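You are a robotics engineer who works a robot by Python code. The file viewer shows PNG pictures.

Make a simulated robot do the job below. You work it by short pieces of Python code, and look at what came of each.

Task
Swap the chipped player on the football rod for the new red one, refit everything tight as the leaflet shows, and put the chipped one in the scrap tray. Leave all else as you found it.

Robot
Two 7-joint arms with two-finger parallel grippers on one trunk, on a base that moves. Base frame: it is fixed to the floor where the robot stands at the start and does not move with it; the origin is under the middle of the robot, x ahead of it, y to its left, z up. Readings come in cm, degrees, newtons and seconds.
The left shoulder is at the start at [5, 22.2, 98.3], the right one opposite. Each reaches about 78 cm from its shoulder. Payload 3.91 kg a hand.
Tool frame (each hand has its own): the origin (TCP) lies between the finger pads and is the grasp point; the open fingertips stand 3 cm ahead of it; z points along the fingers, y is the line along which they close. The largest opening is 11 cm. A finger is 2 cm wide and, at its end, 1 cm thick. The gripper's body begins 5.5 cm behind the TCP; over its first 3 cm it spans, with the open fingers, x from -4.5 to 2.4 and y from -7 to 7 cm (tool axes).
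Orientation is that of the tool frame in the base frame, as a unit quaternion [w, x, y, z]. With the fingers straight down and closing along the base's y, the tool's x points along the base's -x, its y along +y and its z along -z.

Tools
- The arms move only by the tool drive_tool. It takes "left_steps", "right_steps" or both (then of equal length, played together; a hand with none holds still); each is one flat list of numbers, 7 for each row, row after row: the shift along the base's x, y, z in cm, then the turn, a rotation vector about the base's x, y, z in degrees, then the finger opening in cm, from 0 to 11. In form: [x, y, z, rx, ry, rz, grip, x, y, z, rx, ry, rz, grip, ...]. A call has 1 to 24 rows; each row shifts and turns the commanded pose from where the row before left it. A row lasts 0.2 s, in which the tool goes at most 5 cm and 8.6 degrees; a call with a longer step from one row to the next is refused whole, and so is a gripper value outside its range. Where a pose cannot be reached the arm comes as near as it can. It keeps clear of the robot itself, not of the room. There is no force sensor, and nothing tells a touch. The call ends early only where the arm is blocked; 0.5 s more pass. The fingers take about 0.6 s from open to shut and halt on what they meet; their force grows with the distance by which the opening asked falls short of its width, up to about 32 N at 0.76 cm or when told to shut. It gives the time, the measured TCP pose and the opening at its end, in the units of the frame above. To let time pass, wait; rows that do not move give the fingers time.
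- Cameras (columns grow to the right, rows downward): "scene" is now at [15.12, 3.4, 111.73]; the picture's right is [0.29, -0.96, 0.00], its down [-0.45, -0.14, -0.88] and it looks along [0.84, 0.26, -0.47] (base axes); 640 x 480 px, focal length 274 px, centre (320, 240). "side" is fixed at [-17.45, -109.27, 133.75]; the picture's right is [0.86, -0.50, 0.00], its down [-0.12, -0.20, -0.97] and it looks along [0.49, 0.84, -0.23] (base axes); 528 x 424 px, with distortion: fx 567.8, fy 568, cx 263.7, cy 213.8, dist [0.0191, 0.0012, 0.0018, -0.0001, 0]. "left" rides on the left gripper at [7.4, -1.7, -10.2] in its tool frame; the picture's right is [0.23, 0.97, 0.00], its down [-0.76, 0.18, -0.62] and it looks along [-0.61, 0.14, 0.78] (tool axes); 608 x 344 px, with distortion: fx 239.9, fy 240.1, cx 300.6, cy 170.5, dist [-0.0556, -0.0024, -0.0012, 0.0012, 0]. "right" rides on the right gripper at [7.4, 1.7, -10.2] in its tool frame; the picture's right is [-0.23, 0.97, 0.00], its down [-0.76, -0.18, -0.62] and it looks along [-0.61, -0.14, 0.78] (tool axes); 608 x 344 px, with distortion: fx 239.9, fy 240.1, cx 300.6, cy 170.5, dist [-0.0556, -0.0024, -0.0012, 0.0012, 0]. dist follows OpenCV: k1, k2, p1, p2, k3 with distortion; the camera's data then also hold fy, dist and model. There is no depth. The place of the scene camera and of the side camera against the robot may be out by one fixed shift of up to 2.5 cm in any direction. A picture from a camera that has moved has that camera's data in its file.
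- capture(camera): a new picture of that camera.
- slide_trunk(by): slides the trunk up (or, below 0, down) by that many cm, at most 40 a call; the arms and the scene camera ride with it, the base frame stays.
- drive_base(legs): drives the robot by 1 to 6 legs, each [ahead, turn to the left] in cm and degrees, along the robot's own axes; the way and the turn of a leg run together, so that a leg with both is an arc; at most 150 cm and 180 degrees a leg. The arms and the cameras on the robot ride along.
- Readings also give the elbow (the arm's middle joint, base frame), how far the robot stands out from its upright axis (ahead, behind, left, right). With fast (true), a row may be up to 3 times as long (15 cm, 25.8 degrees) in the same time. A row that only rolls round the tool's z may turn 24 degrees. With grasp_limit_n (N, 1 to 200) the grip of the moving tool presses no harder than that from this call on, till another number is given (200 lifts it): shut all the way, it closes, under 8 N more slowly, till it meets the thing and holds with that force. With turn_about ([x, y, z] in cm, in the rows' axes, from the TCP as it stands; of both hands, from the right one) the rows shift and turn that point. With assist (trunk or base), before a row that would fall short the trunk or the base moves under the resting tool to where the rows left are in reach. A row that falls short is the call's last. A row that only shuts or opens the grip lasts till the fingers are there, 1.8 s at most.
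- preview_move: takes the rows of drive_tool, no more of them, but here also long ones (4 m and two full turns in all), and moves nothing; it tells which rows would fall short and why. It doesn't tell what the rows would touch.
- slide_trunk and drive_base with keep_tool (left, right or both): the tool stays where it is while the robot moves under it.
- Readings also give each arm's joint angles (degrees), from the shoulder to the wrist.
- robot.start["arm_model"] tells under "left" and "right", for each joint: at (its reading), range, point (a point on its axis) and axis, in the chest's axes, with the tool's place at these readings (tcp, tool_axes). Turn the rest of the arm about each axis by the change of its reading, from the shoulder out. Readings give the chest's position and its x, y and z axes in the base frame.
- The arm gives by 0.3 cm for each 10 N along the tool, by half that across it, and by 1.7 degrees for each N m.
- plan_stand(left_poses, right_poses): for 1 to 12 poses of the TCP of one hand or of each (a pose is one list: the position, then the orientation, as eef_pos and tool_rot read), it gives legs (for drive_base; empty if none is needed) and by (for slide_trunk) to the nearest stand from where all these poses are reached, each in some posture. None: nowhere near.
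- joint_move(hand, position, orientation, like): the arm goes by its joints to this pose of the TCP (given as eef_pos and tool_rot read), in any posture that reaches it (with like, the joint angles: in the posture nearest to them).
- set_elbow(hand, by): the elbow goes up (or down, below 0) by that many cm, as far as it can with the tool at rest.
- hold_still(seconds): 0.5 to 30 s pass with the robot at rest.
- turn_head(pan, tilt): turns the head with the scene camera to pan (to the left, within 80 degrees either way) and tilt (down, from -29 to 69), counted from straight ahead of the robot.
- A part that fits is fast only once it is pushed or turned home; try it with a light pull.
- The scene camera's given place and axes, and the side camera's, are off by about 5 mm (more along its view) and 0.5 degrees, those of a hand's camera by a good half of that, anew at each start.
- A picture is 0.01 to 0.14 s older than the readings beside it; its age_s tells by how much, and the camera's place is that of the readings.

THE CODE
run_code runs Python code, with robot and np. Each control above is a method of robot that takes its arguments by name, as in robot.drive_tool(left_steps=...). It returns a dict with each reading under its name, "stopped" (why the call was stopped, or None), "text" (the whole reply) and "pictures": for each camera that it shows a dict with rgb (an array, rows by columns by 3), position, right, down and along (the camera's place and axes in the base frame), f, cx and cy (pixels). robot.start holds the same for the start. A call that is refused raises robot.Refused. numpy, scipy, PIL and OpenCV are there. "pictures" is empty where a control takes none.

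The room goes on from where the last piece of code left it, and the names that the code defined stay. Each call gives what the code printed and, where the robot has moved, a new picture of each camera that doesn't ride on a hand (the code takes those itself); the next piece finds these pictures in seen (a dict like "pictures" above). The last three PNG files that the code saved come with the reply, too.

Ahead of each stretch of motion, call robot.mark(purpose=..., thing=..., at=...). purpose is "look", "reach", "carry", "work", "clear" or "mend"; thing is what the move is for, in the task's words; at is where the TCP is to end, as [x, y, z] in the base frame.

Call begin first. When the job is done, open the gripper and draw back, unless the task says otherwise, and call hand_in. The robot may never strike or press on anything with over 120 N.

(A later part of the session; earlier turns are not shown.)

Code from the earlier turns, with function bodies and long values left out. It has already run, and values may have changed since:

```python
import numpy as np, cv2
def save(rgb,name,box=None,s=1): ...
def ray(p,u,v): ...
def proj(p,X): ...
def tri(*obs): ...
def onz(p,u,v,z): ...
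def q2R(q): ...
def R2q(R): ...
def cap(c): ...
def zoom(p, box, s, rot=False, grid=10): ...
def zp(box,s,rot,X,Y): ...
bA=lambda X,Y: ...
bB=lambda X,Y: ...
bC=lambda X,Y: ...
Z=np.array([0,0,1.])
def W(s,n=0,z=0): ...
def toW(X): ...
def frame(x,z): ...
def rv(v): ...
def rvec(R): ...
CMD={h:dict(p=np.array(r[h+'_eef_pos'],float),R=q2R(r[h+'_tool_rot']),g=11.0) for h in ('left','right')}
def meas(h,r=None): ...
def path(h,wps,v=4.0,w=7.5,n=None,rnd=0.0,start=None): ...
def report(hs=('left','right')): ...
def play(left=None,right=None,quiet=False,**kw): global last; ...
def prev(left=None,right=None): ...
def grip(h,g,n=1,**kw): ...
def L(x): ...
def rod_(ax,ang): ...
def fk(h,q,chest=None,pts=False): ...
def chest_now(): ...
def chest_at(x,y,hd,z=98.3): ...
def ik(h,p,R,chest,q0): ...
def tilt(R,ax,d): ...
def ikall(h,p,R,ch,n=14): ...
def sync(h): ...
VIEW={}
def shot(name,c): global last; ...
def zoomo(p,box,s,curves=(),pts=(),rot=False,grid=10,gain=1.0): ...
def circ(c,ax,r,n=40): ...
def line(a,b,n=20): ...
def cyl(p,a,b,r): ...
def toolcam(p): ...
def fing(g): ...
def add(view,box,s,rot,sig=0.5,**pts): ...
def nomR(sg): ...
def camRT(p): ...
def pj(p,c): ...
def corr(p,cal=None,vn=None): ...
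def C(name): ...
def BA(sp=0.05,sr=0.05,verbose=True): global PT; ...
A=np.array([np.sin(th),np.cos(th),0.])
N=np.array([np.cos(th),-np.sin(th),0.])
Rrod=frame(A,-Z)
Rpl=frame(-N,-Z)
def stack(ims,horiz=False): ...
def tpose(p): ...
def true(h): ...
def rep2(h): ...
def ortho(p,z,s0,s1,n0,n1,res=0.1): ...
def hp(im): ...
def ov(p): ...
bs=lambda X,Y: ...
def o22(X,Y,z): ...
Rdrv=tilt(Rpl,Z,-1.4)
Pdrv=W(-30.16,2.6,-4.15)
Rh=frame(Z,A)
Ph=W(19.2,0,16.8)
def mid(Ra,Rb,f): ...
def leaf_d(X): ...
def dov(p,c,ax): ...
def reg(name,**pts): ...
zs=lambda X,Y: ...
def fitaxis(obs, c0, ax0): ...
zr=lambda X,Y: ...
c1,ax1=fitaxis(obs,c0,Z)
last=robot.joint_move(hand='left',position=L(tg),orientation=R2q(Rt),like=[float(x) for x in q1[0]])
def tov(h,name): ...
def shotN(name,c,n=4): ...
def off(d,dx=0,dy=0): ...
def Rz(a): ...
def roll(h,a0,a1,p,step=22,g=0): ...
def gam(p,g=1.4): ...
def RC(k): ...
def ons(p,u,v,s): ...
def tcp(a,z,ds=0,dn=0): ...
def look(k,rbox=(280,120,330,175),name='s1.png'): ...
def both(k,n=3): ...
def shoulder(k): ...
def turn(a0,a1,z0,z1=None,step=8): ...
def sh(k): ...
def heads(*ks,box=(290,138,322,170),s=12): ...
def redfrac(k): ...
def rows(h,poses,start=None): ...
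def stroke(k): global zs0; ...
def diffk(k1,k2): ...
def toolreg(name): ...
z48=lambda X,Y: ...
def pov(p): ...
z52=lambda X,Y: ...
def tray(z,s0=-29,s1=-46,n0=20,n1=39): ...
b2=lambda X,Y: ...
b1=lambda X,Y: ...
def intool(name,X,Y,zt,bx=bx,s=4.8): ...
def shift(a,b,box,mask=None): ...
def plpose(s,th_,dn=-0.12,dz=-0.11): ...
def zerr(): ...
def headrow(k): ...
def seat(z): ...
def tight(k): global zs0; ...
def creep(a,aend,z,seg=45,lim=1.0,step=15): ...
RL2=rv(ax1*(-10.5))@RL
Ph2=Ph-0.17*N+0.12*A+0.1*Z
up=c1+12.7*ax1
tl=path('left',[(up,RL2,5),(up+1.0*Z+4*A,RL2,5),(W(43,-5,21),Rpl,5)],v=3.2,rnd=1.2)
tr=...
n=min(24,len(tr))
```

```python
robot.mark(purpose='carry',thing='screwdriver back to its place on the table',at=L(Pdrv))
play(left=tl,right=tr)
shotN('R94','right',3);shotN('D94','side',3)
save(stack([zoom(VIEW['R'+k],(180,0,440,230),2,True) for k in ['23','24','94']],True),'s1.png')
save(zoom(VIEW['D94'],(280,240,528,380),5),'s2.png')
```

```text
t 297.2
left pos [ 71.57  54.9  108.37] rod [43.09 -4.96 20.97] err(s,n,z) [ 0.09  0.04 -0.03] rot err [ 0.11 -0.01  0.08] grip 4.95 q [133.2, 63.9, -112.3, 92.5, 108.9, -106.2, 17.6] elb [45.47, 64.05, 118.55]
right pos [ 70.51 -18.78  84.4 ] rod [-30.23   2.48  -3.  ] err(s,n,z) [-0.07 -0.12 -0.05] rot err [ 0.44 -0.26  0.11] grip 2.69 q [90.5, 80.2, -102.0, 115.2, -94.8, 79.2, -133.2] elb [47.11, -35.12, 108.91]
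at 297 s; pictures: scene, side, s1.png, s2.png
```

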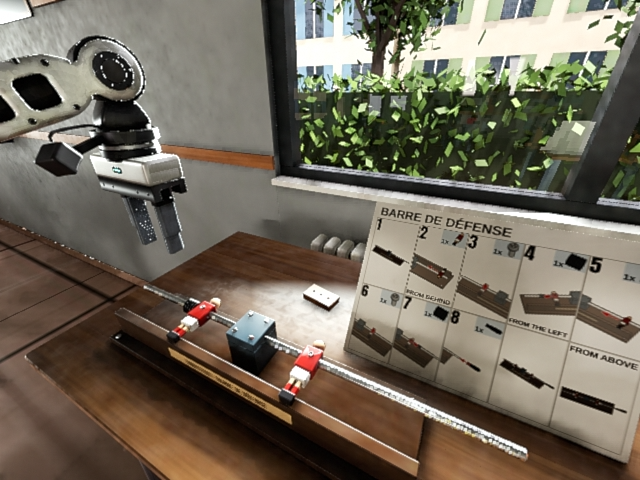

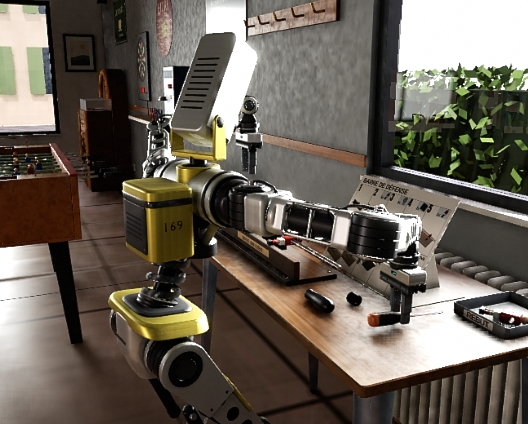

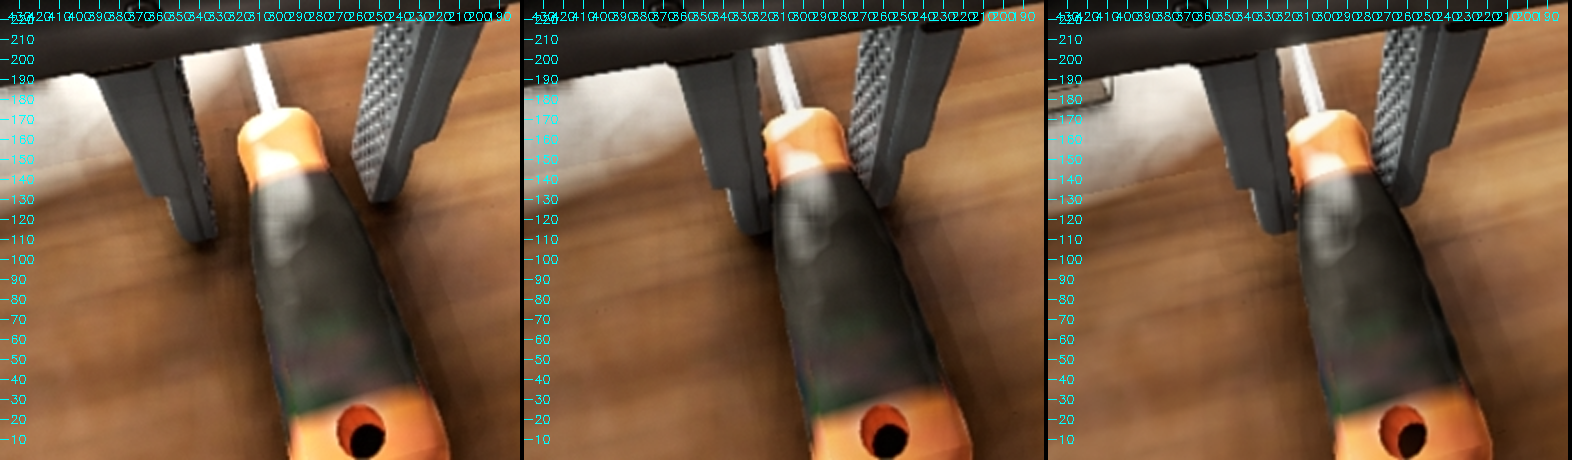

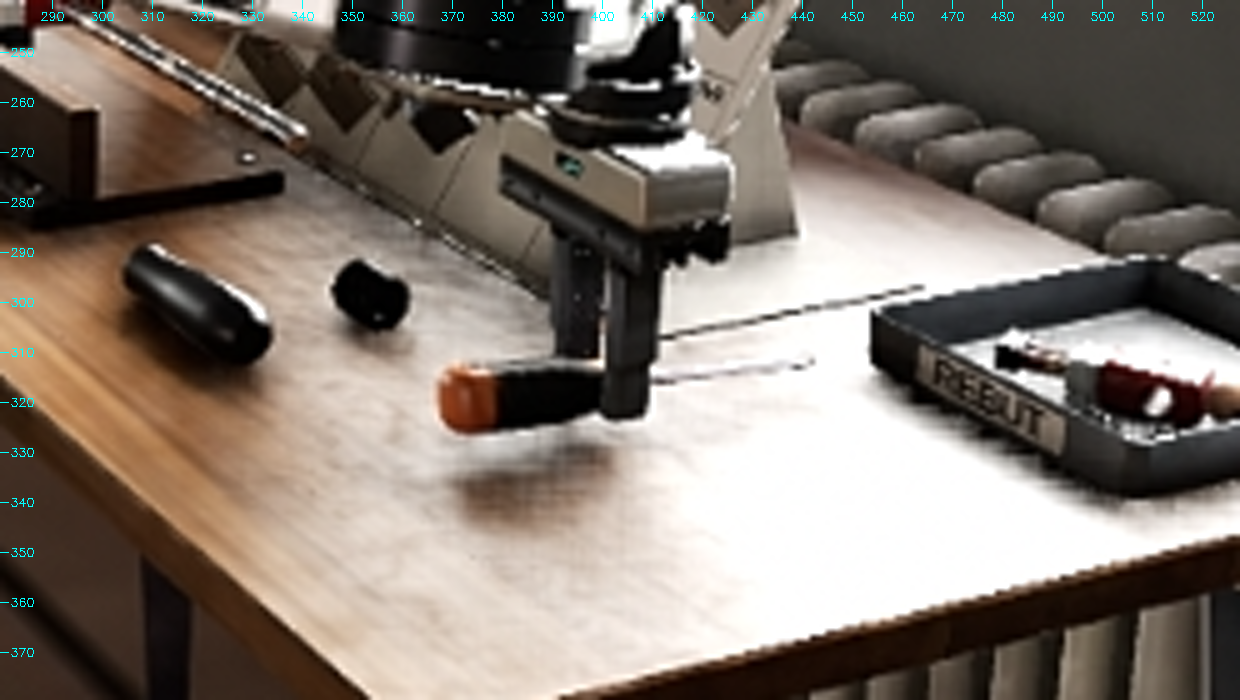

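```python
print('bumper',shift('D25','D94',(342,287,366,310)),'handle',shift('D25','D94',(300,284,338,316)),'rod end',shift('D25','D94',(320,252,345,274)))
for k in ['15','16','17','18','19','20','21','4','5','6','7','8','9','10','11','12','13','14']:
    v=VIEW['R'+k];print(k,[kk for kk in v.keys() if kk not in('rgb',)] if k=='15' else '', toW(np.array(v['position'])).round(2))
save(stack([stack([zoom(VIEW['R'+k],(210,0,400,220),2,True) for k in kk],True) for kk in (['15','16','17','18'],['19','20','21','14'])],False),'s1.png')
save(stack([stack([zoom(VIEW['R'+k],(210,0,400,220),2,True) for k in kk],True) for kk in (['4','5','7','8'],['9','10','12','13'])],False),'s2.png')
```

```text
bumper (0.0, 0.0) handle (0.12, 0.06) rod end (0.0, -0.06)
15 ['position', 'right', 'down', 'along', 'f', 'cx', 'cy', 'fy', 'dist', 'model', 'age_s', 'tp', 'tR', 'cam'] [25.08  1.67 12.24]
16  [24.98  1.71 12.18]
17  [21.77  1.61 12.2 ]
18  [-3.36  1.53 12.31]
19  [-7.77  1.56  6.34]
20  [-7.8   1.73  6.34]
21  [-7.8   1.73  6.34]
4  [ 0.77  1.58 12.25]
5  [ 0.77  1.57 12.26]
6  [-0.74  1.69 12.16]
7  [-6.67  1.61 12.07]
8  [-9.51  1.71 12.08]
9  [-6.6  -6.4   6.35]
10  [-6.61 -6.39  6.35]
11  [-6.6  -6.39  6.35]
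12  [-6.6  -6.39  6.35]
13  [-6.6  -6.39  6.35]
14  [25.12  1.6  17.35]
at 297 s; pictures: s1.png, s2.png
```

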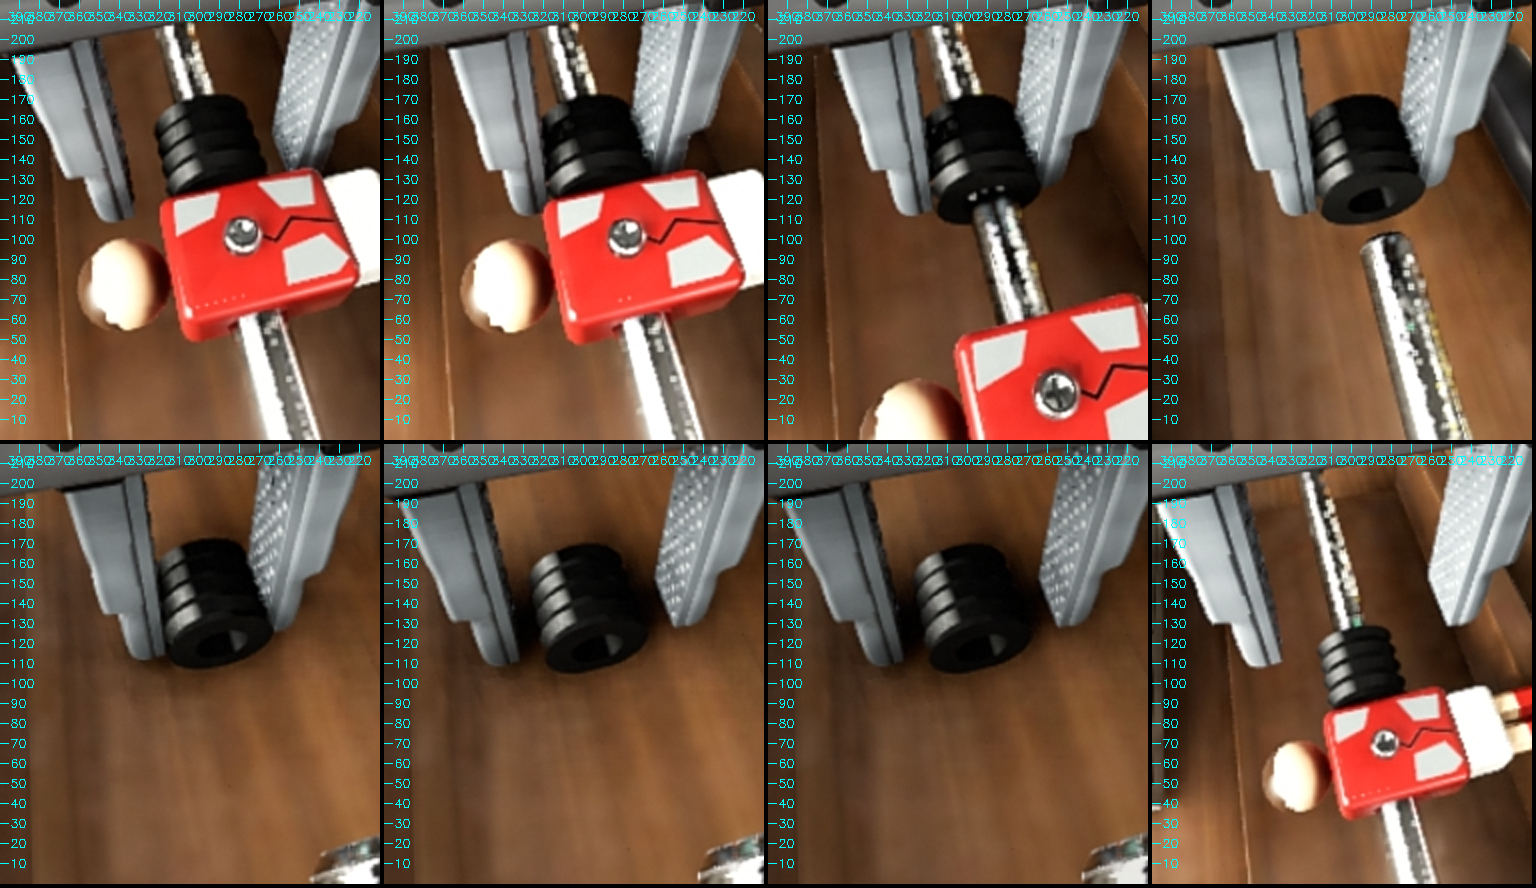

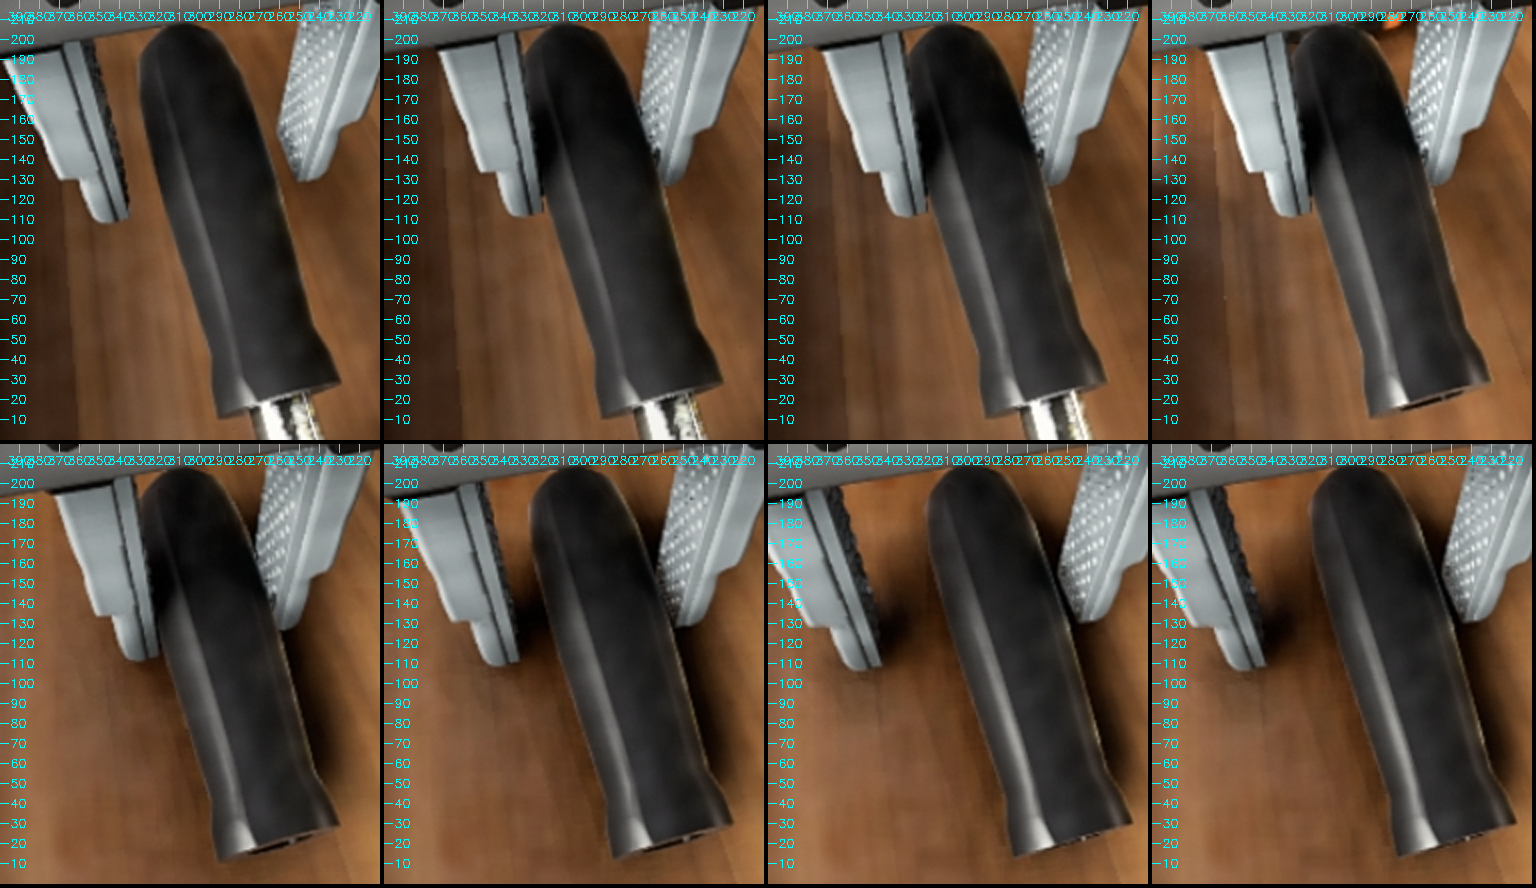

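```python
pd=Pdrv+0.07*Z
play(right=[(pd+0.55*Z,Rdrv,0),(pd+0.15*Z,Rdrv,0),(pd,Rdrv,0),(pd,Rdrv,0)],quiet=True)
robot.mark(purpose='clear',thing='screwdriver laid back',at=L(pd))
play(right=[(pd,Rdrv,2.7),(pd,Rdrv,3.2),(pd,Rdrv,4.6)])
shotN('R95','right',3)
save(stack([zoom(VIEW['R'+k],(180,0,440,230),2,True) for k in ['23','95']],True),'s1.png')
Pb=W(-15,0.2,-4.2)
tr=path('right',[(pd+4.2*Z,Rdrv,4.6),(W(-22,1,2.2),mid(Rdrv,Rrod,0.55),4.6),(Pb+4.5*Z,Rrod,4.6),(Pb,Rrod,4.6)],v=2.6,rnd=1.5)
print(len(tr),[toW(t[0]).round(1).tolist() for t in tr]);prev(right=tr)
```

```text
t 299.2
right pos [ 70.66 -18.8   83.29] rod [-30.23   2.63  -4.11] err(s,n,z) [-0.07  0.03 -0.03] rot err [ 0.47  0.08 -0.  ] grip 4.57 q [89.8, 80.0, -102.2, 114.8, -94.9, 78.6, -133.4] elb [47.48, -35.23, 108.1]
18 [[-30.2, 2.6, -3.2], [-30.2, 2.6, -1.4], [-29.7, 2.5, 0.2], [-28.6, 2.3, 0.5], [-27.4, 2.0, 0.8], [-26.2, 1.8, 1.1], [-25.0, 1.6, 1.4], [-23.8, 1.4, 1.7], [-22.7, 1.1, 2.0], [-21.5, 0.9, 2.0], [-20.2, 0.8, 1.7], [-19.0, 0.7, 1.4], [-17.8, 0.5, 1.0], [-16.5, 0.4, 0.7], [-15.4, 0.2, 0.2], [-15.0, 0.2, -1.5], [-15.0, 0.2, -3.4], [-15.0, 0.2, -4.2]]
every row is in reach
at 299 s; pictures: scene, side, s1.png
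```

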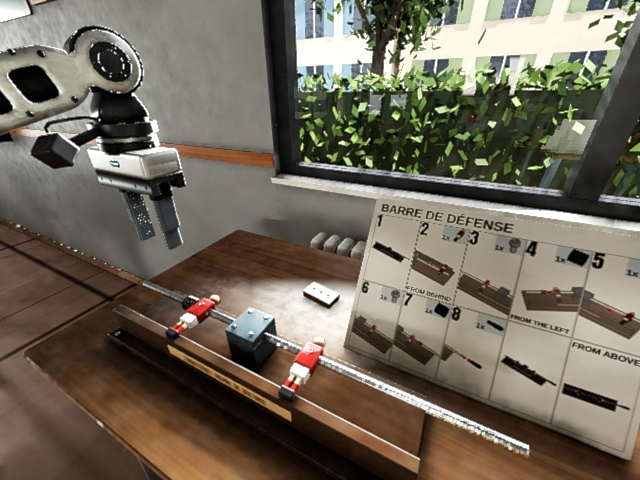

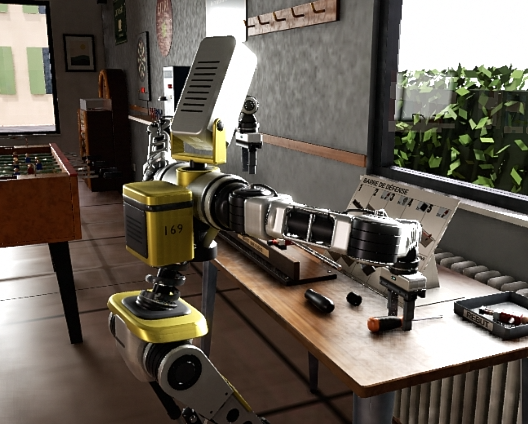

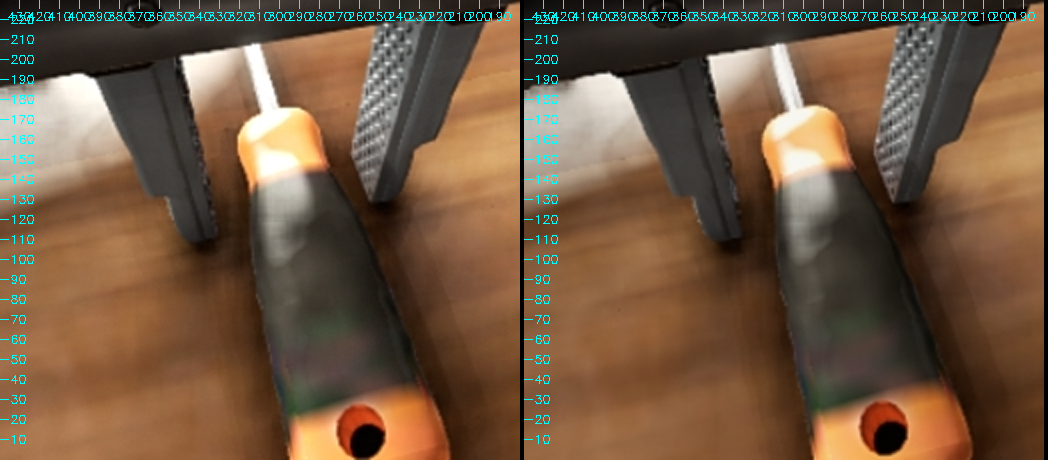

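```python
robot.mark(purpose='reach',thing='rubber bumper',at=L(Pb))
play(right=tr)
shotN('R96','right',3)
print('bumper vs R15(on rod, open)',shift('R15','R96',(272,135,320,176)),'vs R19',shift('R19','R96',(276,104,316,176)),'vs R21',shift('R21','R96',(270,104,322,176)))
save(stack([zoom(gamv,(240,90,360,190),4,True) for gamv in [VIEW['R19'],VIEW['R21'],VIEW['R96']]],True),'s1.png')
```

```text
t 303.2
right pos [69.88 -3.48 83.3 ] rod [-15.1    0.09  -4.1 ] err(s,n,z) [-0.1  -0.11  0.1 ] rot err [-0.01 -0.16 -0.11] grip 4.57 q [85.5, 56.7, -99.0, 121.7, -99.2, 80.4, -13.9] elb [57.71, -29.38, 107.37]
bumper vs R15(on rod, open) (2.75, -0.88) vs R19 (1.88, -0.88) vs R21 (-2.12, 1.56)
at 303 s; pictures: scene, side, s1.png
```

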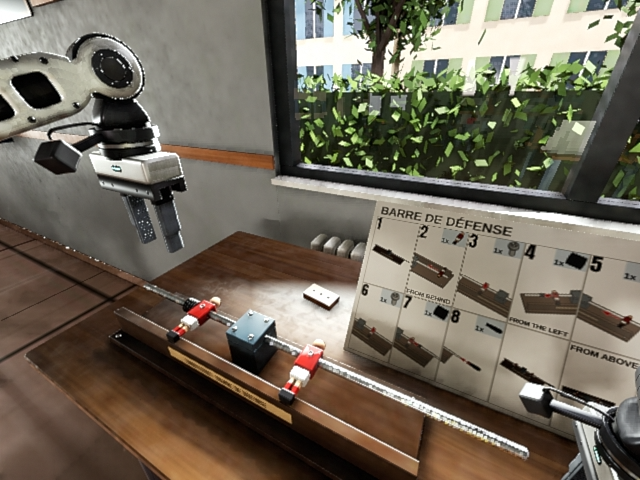

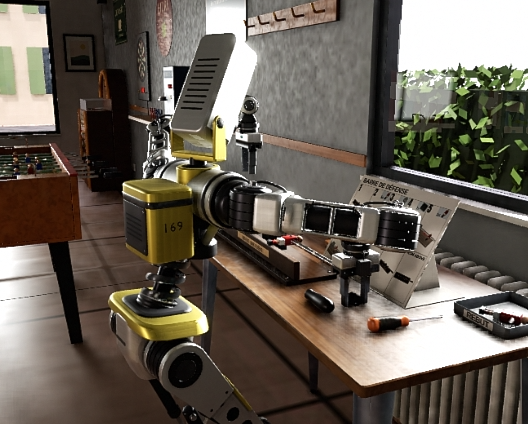

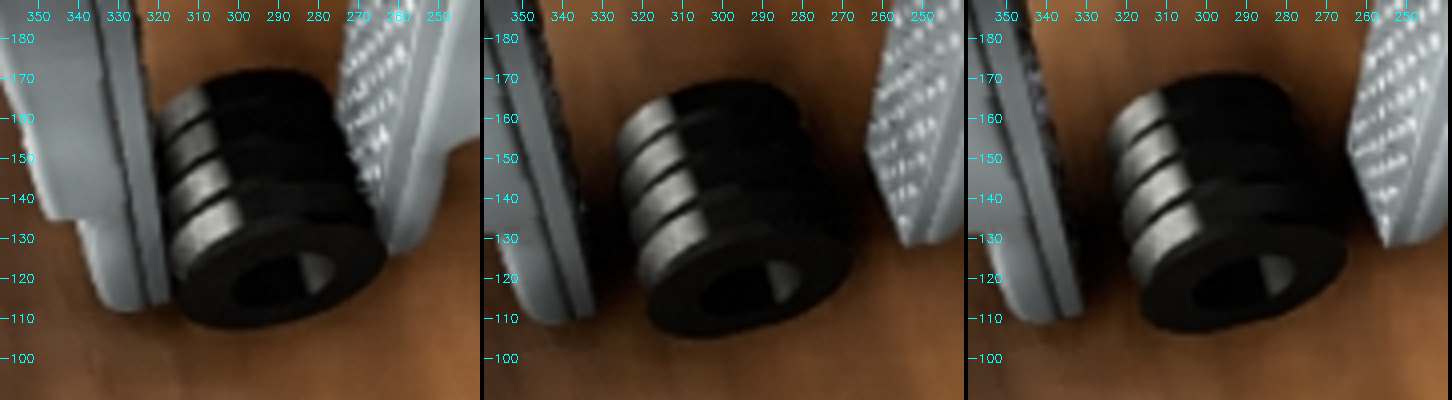

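```python
grip('right',0)
shotN('R97','right',2)
print('in hand vs R19',shift('R19','R97',(276,104,316,176)))
if 2.6<last['right_grip_width']<3.1:
    robot.mark(purpose='carry',thing='rubber bumper to the rod end',at=L(W(-10.5,0,1.9)))
    play(right=path('right',[(W(-14.6,0.1,-0.5),Rrod,0),(W(-12.5,0,1.9),Rrod,0),(W(-10.5,0,1.9),Rrod,0)],v=2.2,rnd=1.2))
    shotN('R98','right',4);shotN('S98','scene',3);shotN('D98','side',4)
    print('bumper vs R18',shift('R18','R98',(276,104,316,176)),'rod vs R18',shift('R18','R98',(255,50,300,104)))
    save(stack([zoom(VIEW[k],(240,60,350,190),5,True) for k in ['R18','R98']],True),'s1.png')
    save(zoom(VIEW['D98'],(315,240,375,290),16),'s2.png')
```

```text
t 303.8
right pos [69.91 -3.47 83.31] rod [-15.09   0.12  -4.09] err(s,n,z) [-0.09 -0.08  0.11] rot err [-0.01 -0.16 -0.11] grip 2.68 q [85.5, 56.7, -99.0, 121.6, -99.2, 80.4, -14.0] elb [57.71, -29.38, 107.37]
in hand vs R19 (0.12, -0.56)
t 305.5
right pos [70.27  0.97 89.31] rod [-10.63  -0.03   1.91] err(s,n,z) [-0.13 -0.03  0.01] rot err [-0.09 -0.24 -0.11] grip 2.66 q [91.8, 48.7, -92.1, 120.7, -89.7, 88.8, -7.8] elb [61.07, -26.31, 108.95]
bumper vs R18 (0.12, -0.56) rod vs R18 (-1.38, 1.06)
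at 306 s; pictures: scene, side, s1.png, s2.png
```

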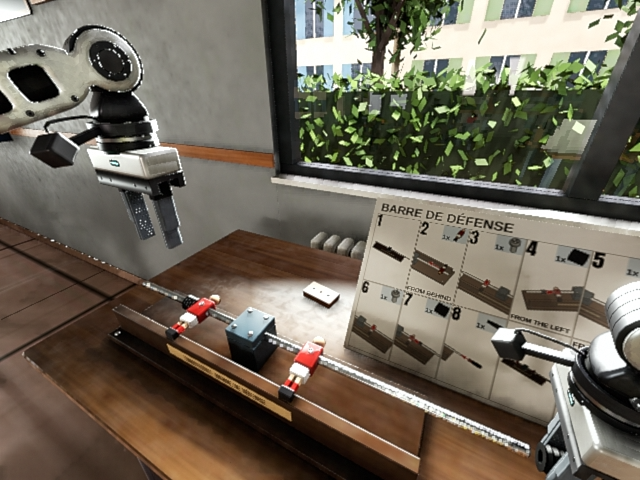

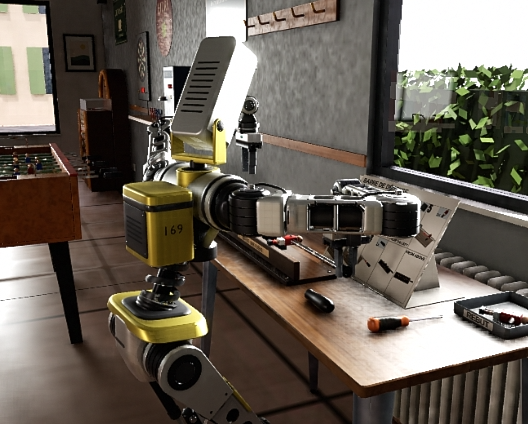

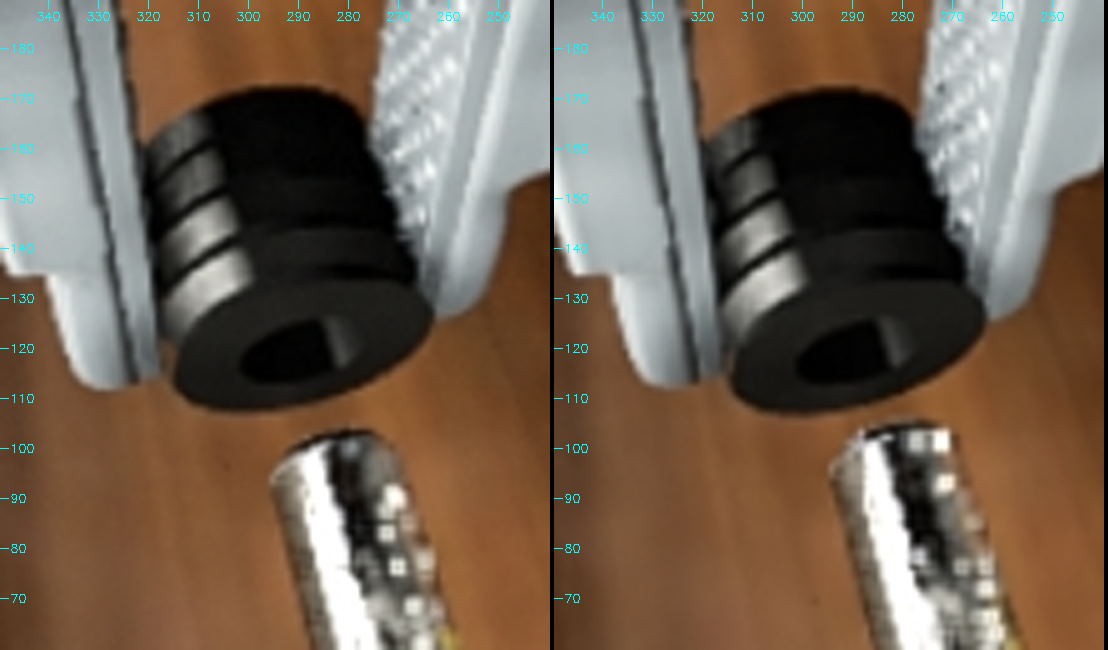

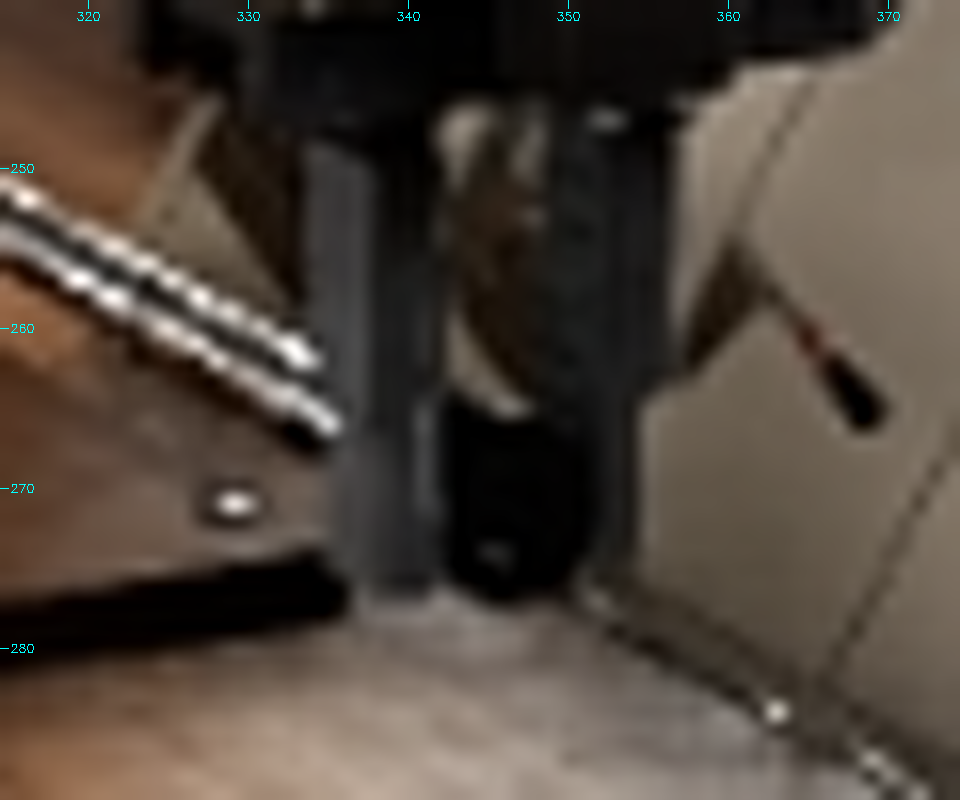

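```python
def rodline(k,rows_,guess):
    im=VIEW[k]['rgb'].astype(float);out=[]
    for y in rows_:
        x0=int(guess(y));seg=im[y-1:y+2,x0-24:x0+25].mean(0)
        wood=(seg[:,0]-seg[:,2])/(seg.sum(1)+1)   # wood is orange, rod is grey
        bg=np.median(np.r_[wood[:4],wood[-4:]]);m=np.clip(1-wood/bg,0,1)
        idx=np.where(m>0.5)[0];i,j=idx[0],idx[-1]
        l=i-(m[i]-.5)/(m[i]-m[i-1]);r=j+(m[j]-.5)/(m[j]-m[j+1])
        out.append((y,x0-24+l,x0-24+r))
    return np.array(out)
g=lambda y:281-(100-y)*0.235
for k in ['R17','R18','R98']:
    try:
        o=rodline(k,range(70,92,2),g);print(k,'left',np.median(o[:,1]-g(o[:,0])).round(2),'right',np.median(o[:,2]-g(o[:,0])).round(2),toW(np.array(VIEW[k]['tp'])).round(2))
    except Exception as e: print(k,e)
print('scene: rod',shift('S18','S98',(490,430,528,460)),'hand',shift('S18','S98',(533,440,580,478)),'block',shift('S18','S98',(225,305,280,375)))
save(stack([zoom(VIEW[k],(495,415,580,480),8) for k in ['S18','S98']],True),'s1.png')
save(stack([zoom(VIEW[k],(250,60,320,140),6,True) for k in ['R17','R18','R98']],True),'s2.png')
```

```text
R17 left -11.42 right 11.66 [14.56 -0.06  1.94]
R18 left -11.12 right 14.18 [-10.6   -0.08   1.93]
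R98 left -13.07 right 12.59 [-10.63  -0.03   1.91]
scene: rod (-2.19, -1.81) hand (-0.88, -1.75) block (-0.06, -0.69)
at 306 s; pictures: s1.png, s2.png
```

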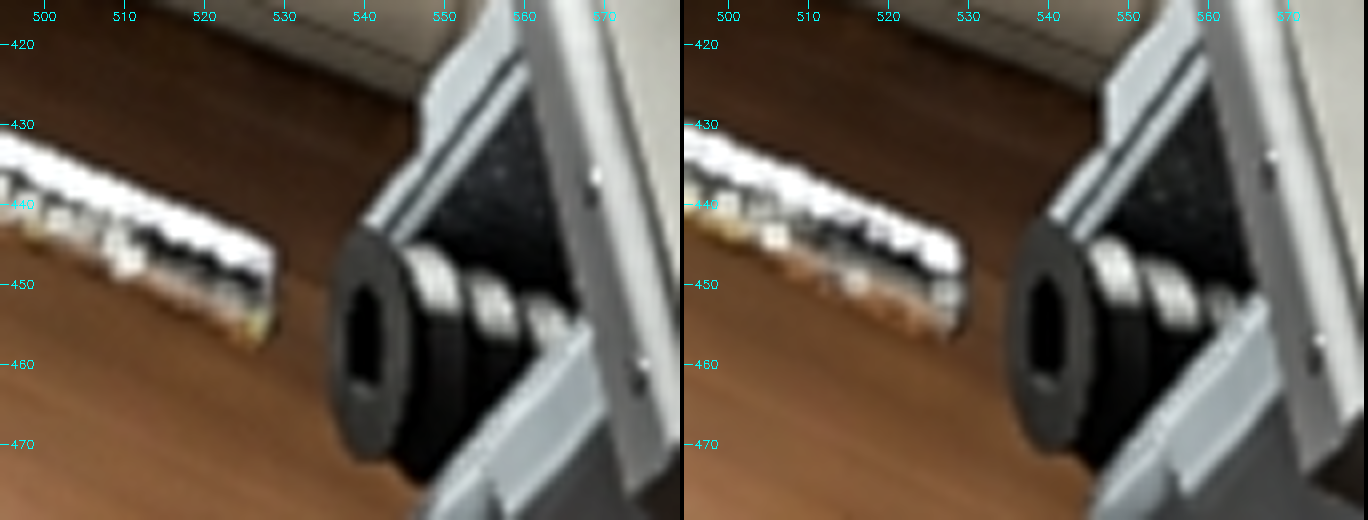

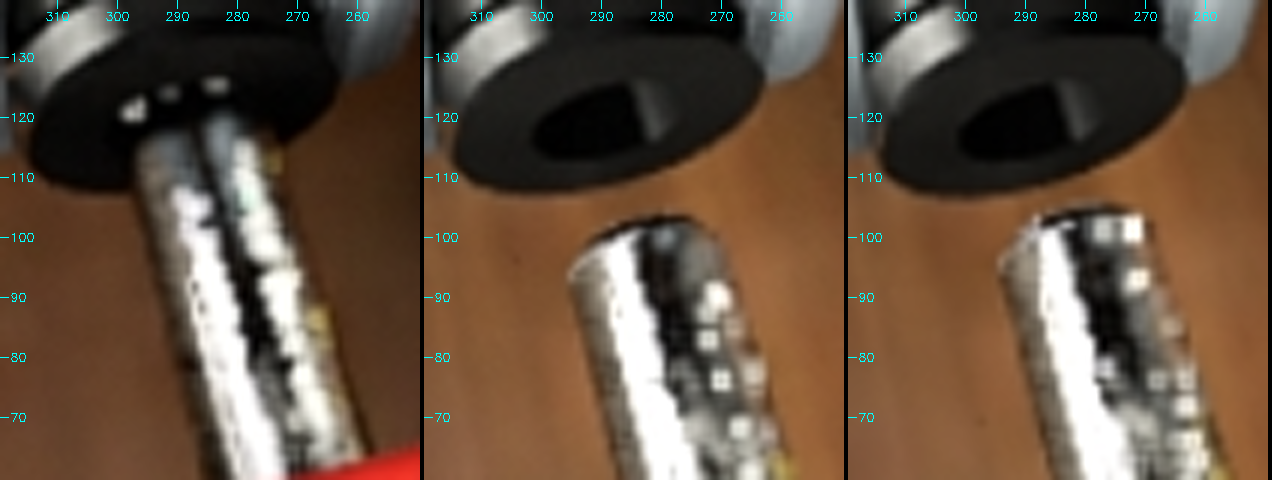

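```python
robot.mark(purpose='carry',thing='rubber bumper along the rod up to the new player',at=L(W(17.9,0,1.9)))
play(right=[(W(s,0,1.95),Rrod,0) for s in (-10.2,-9.8,-9.4,-9.0,-8.6)])
shotN('R99','right',3)
print('bumper in hand',shift('R98','R99',(276,130,316,176)))
save(stack([zoom(VIEW[k],(240,60,350,190),5,True) for k in ['R17','R99']],True),'s1.png')
```

```text
t 307.0
right pos [70.53  2.91 89.31] rod [-8.68  0.    1.91] err(s,n,z) [-0.08  0.   -0.04] rot err [-0.01 -0.16 -0.11] grip 2.66 q [93.0, 44.6, -93.4, 118.9, -89.0, 87.9, -5.7] elb [62.5, -24.87, 109.35]
bumper in hand (0.0, 0.0)
at 307 s; pictures: scene, side, s1.png
```

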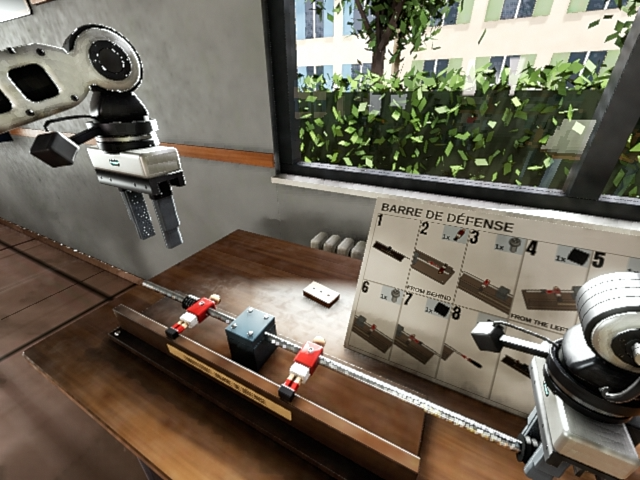

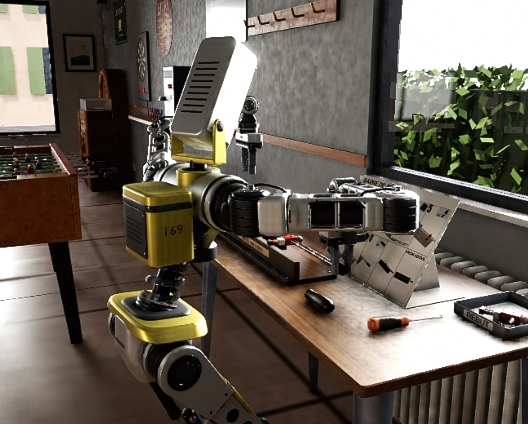

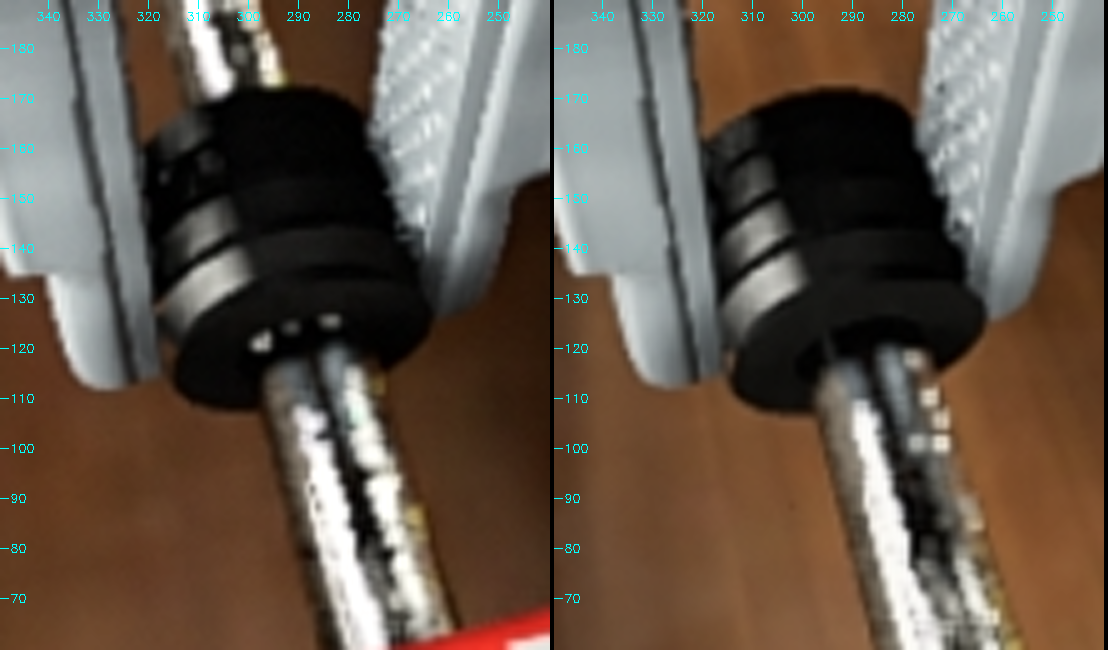

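```python
tr=path('right',[(W(17.3,0,1.92),Rrod,0)],v=2.6)
prev(right=tr)
play(right=tr)
shotN('R100','right',3)
print('bumper in hand',shift('R99','R100',(276,140,316,176)))
save(stack([zoom(VIEW[k],(225,40,350,190),5,True) for k in ['R16','R100']],True),'s1.png')
```

```text
every row is in reach
t 309.7
right pos [73.54 28.72 89.35] rod [1.731e+01 1.000e-02 1.950e+00] err(s,n,z) [0.01 0.01 0.03] rot err [-0.01 -0.16 -0.11] grip 2.66 q [91.2, -6.4, -91.5, 72.8, -88.7, 88.9, -0.7] elb [67.56, 0.41, 108.83]
bumper in hand (-0.38, -0.25)
at 310 s; pictures: scene, side, s1.png
```

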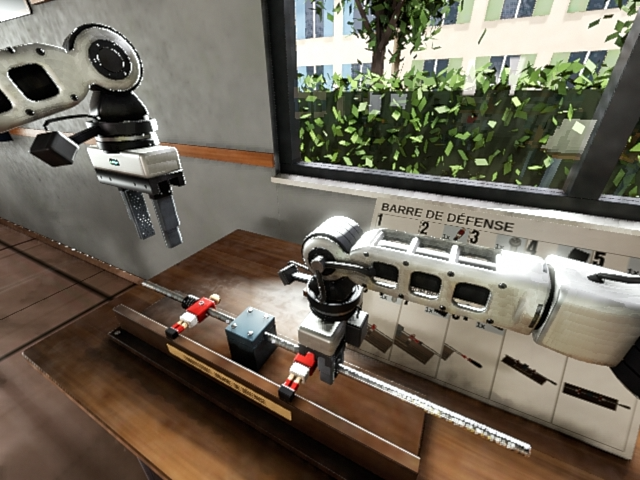

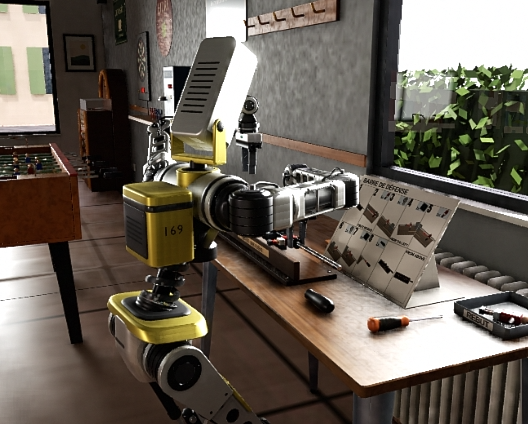

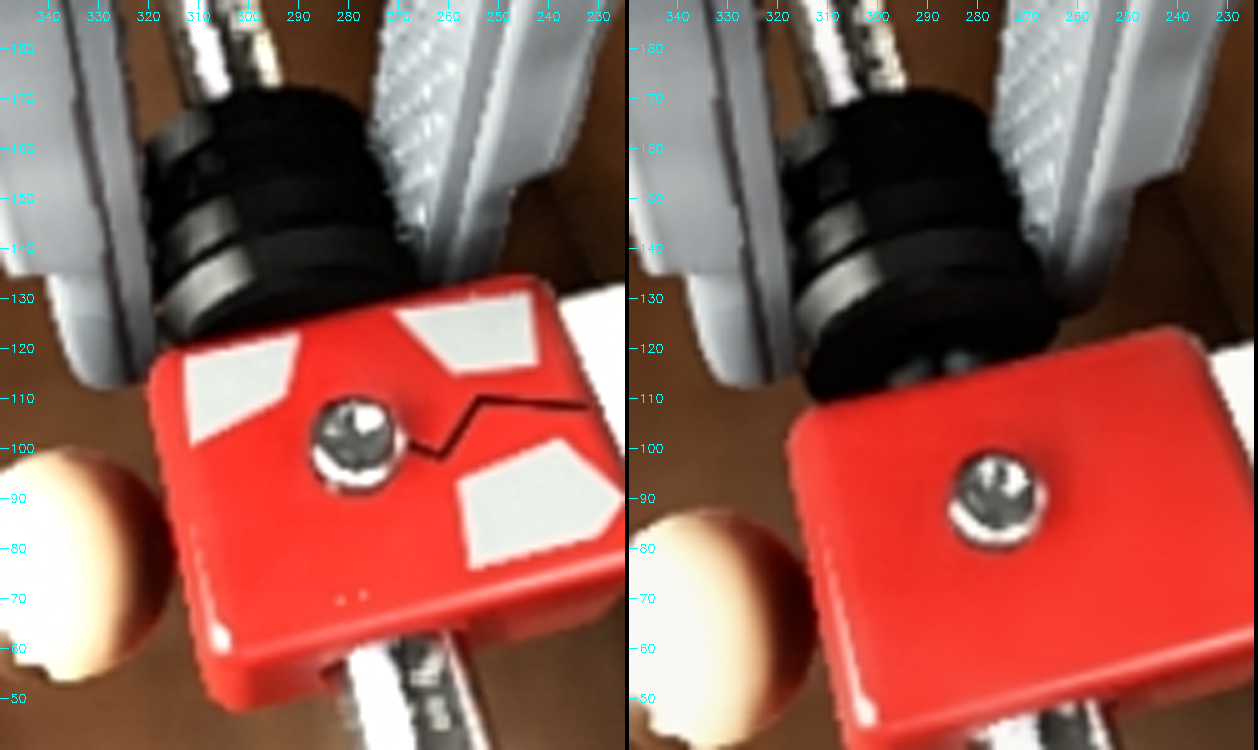

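```python
robot.mark(purpose='work',thing='press the rubber bumper against the new player',at=L(W(18.15,0,1.92)))
play(right=[(W(s,0,1.92),Rrod,0) for s in (17.65,17.95,18.15,18.15)])
shotN('R101','right',3)
print('bumper in hand',shift('R100','R101',(276,140,316,176)),'vs16',shift('R16','R101',(276,140,316,176)),'player head vs R16',shift('R16','R101',(312,50,362,104)),'edge',shift('R16','R101',(296,44,322,70)))
save(stack([zoom(VIEW[k],(225,40,350,190),5,True) for k in ['R16','R101']],True),'s1.png')
```

```text
t 310.6
right pos [73.55 29.32 89.32] rod [17.9  -0.04  1.92] err(s,n,z) [-0.25 -0.04  0.  ] rot err [-0.09 -0.24 -0.19] grip 2.66 q [91.2, -8.0, -91.5, 70.5, -88.6, 89.0, -1.4] elb [67.52, 1.19, 108.74]
bumper in hand (0.0, 0.0) vs16 (0.81, -1.06) player head vs R16 (0.0, 1.06) edge (0.19, 1.81)
at 311 s; pictures: scene, side, s1.png
```

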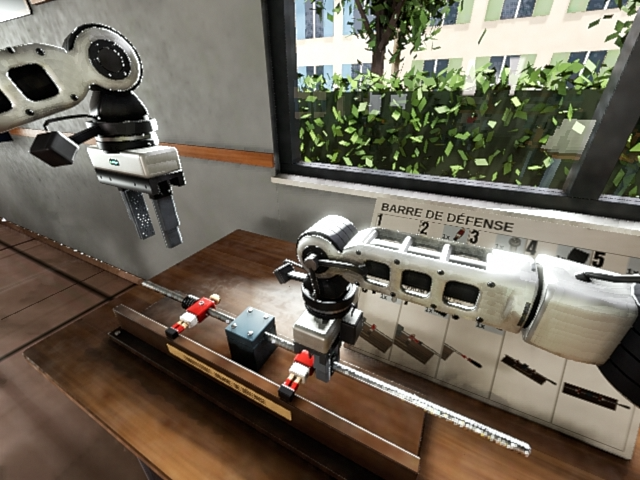

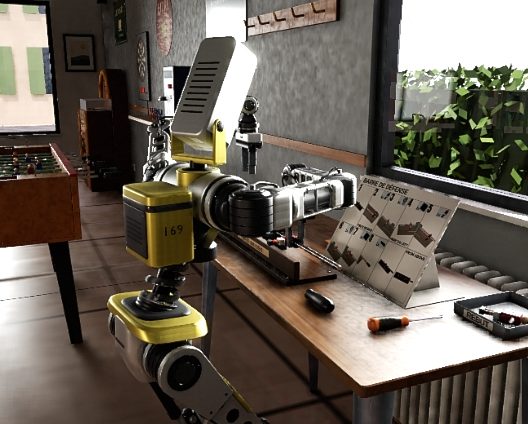

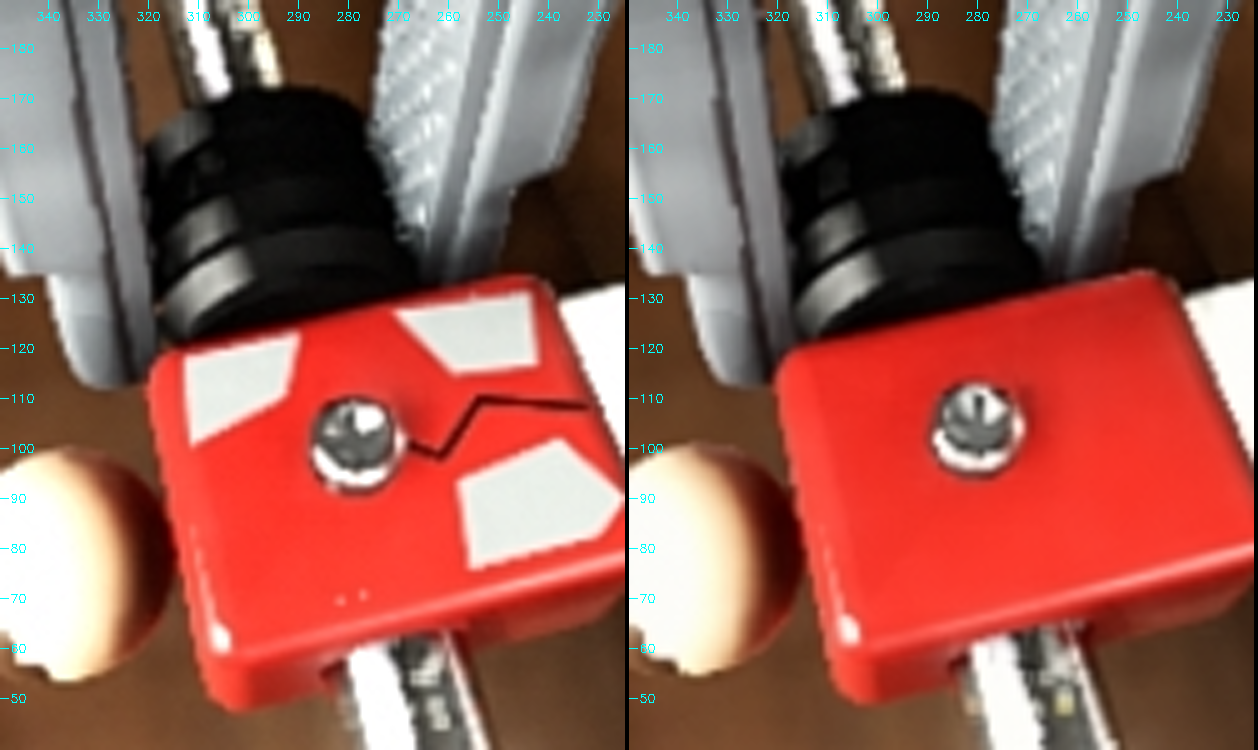

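```python
save(stack([zoom(VIEW[k],(220,0,350,220),4,True) for k in ['R8','R13']],True),'s1.png')
```

```text
at 311 s; pictures: s1.png
```

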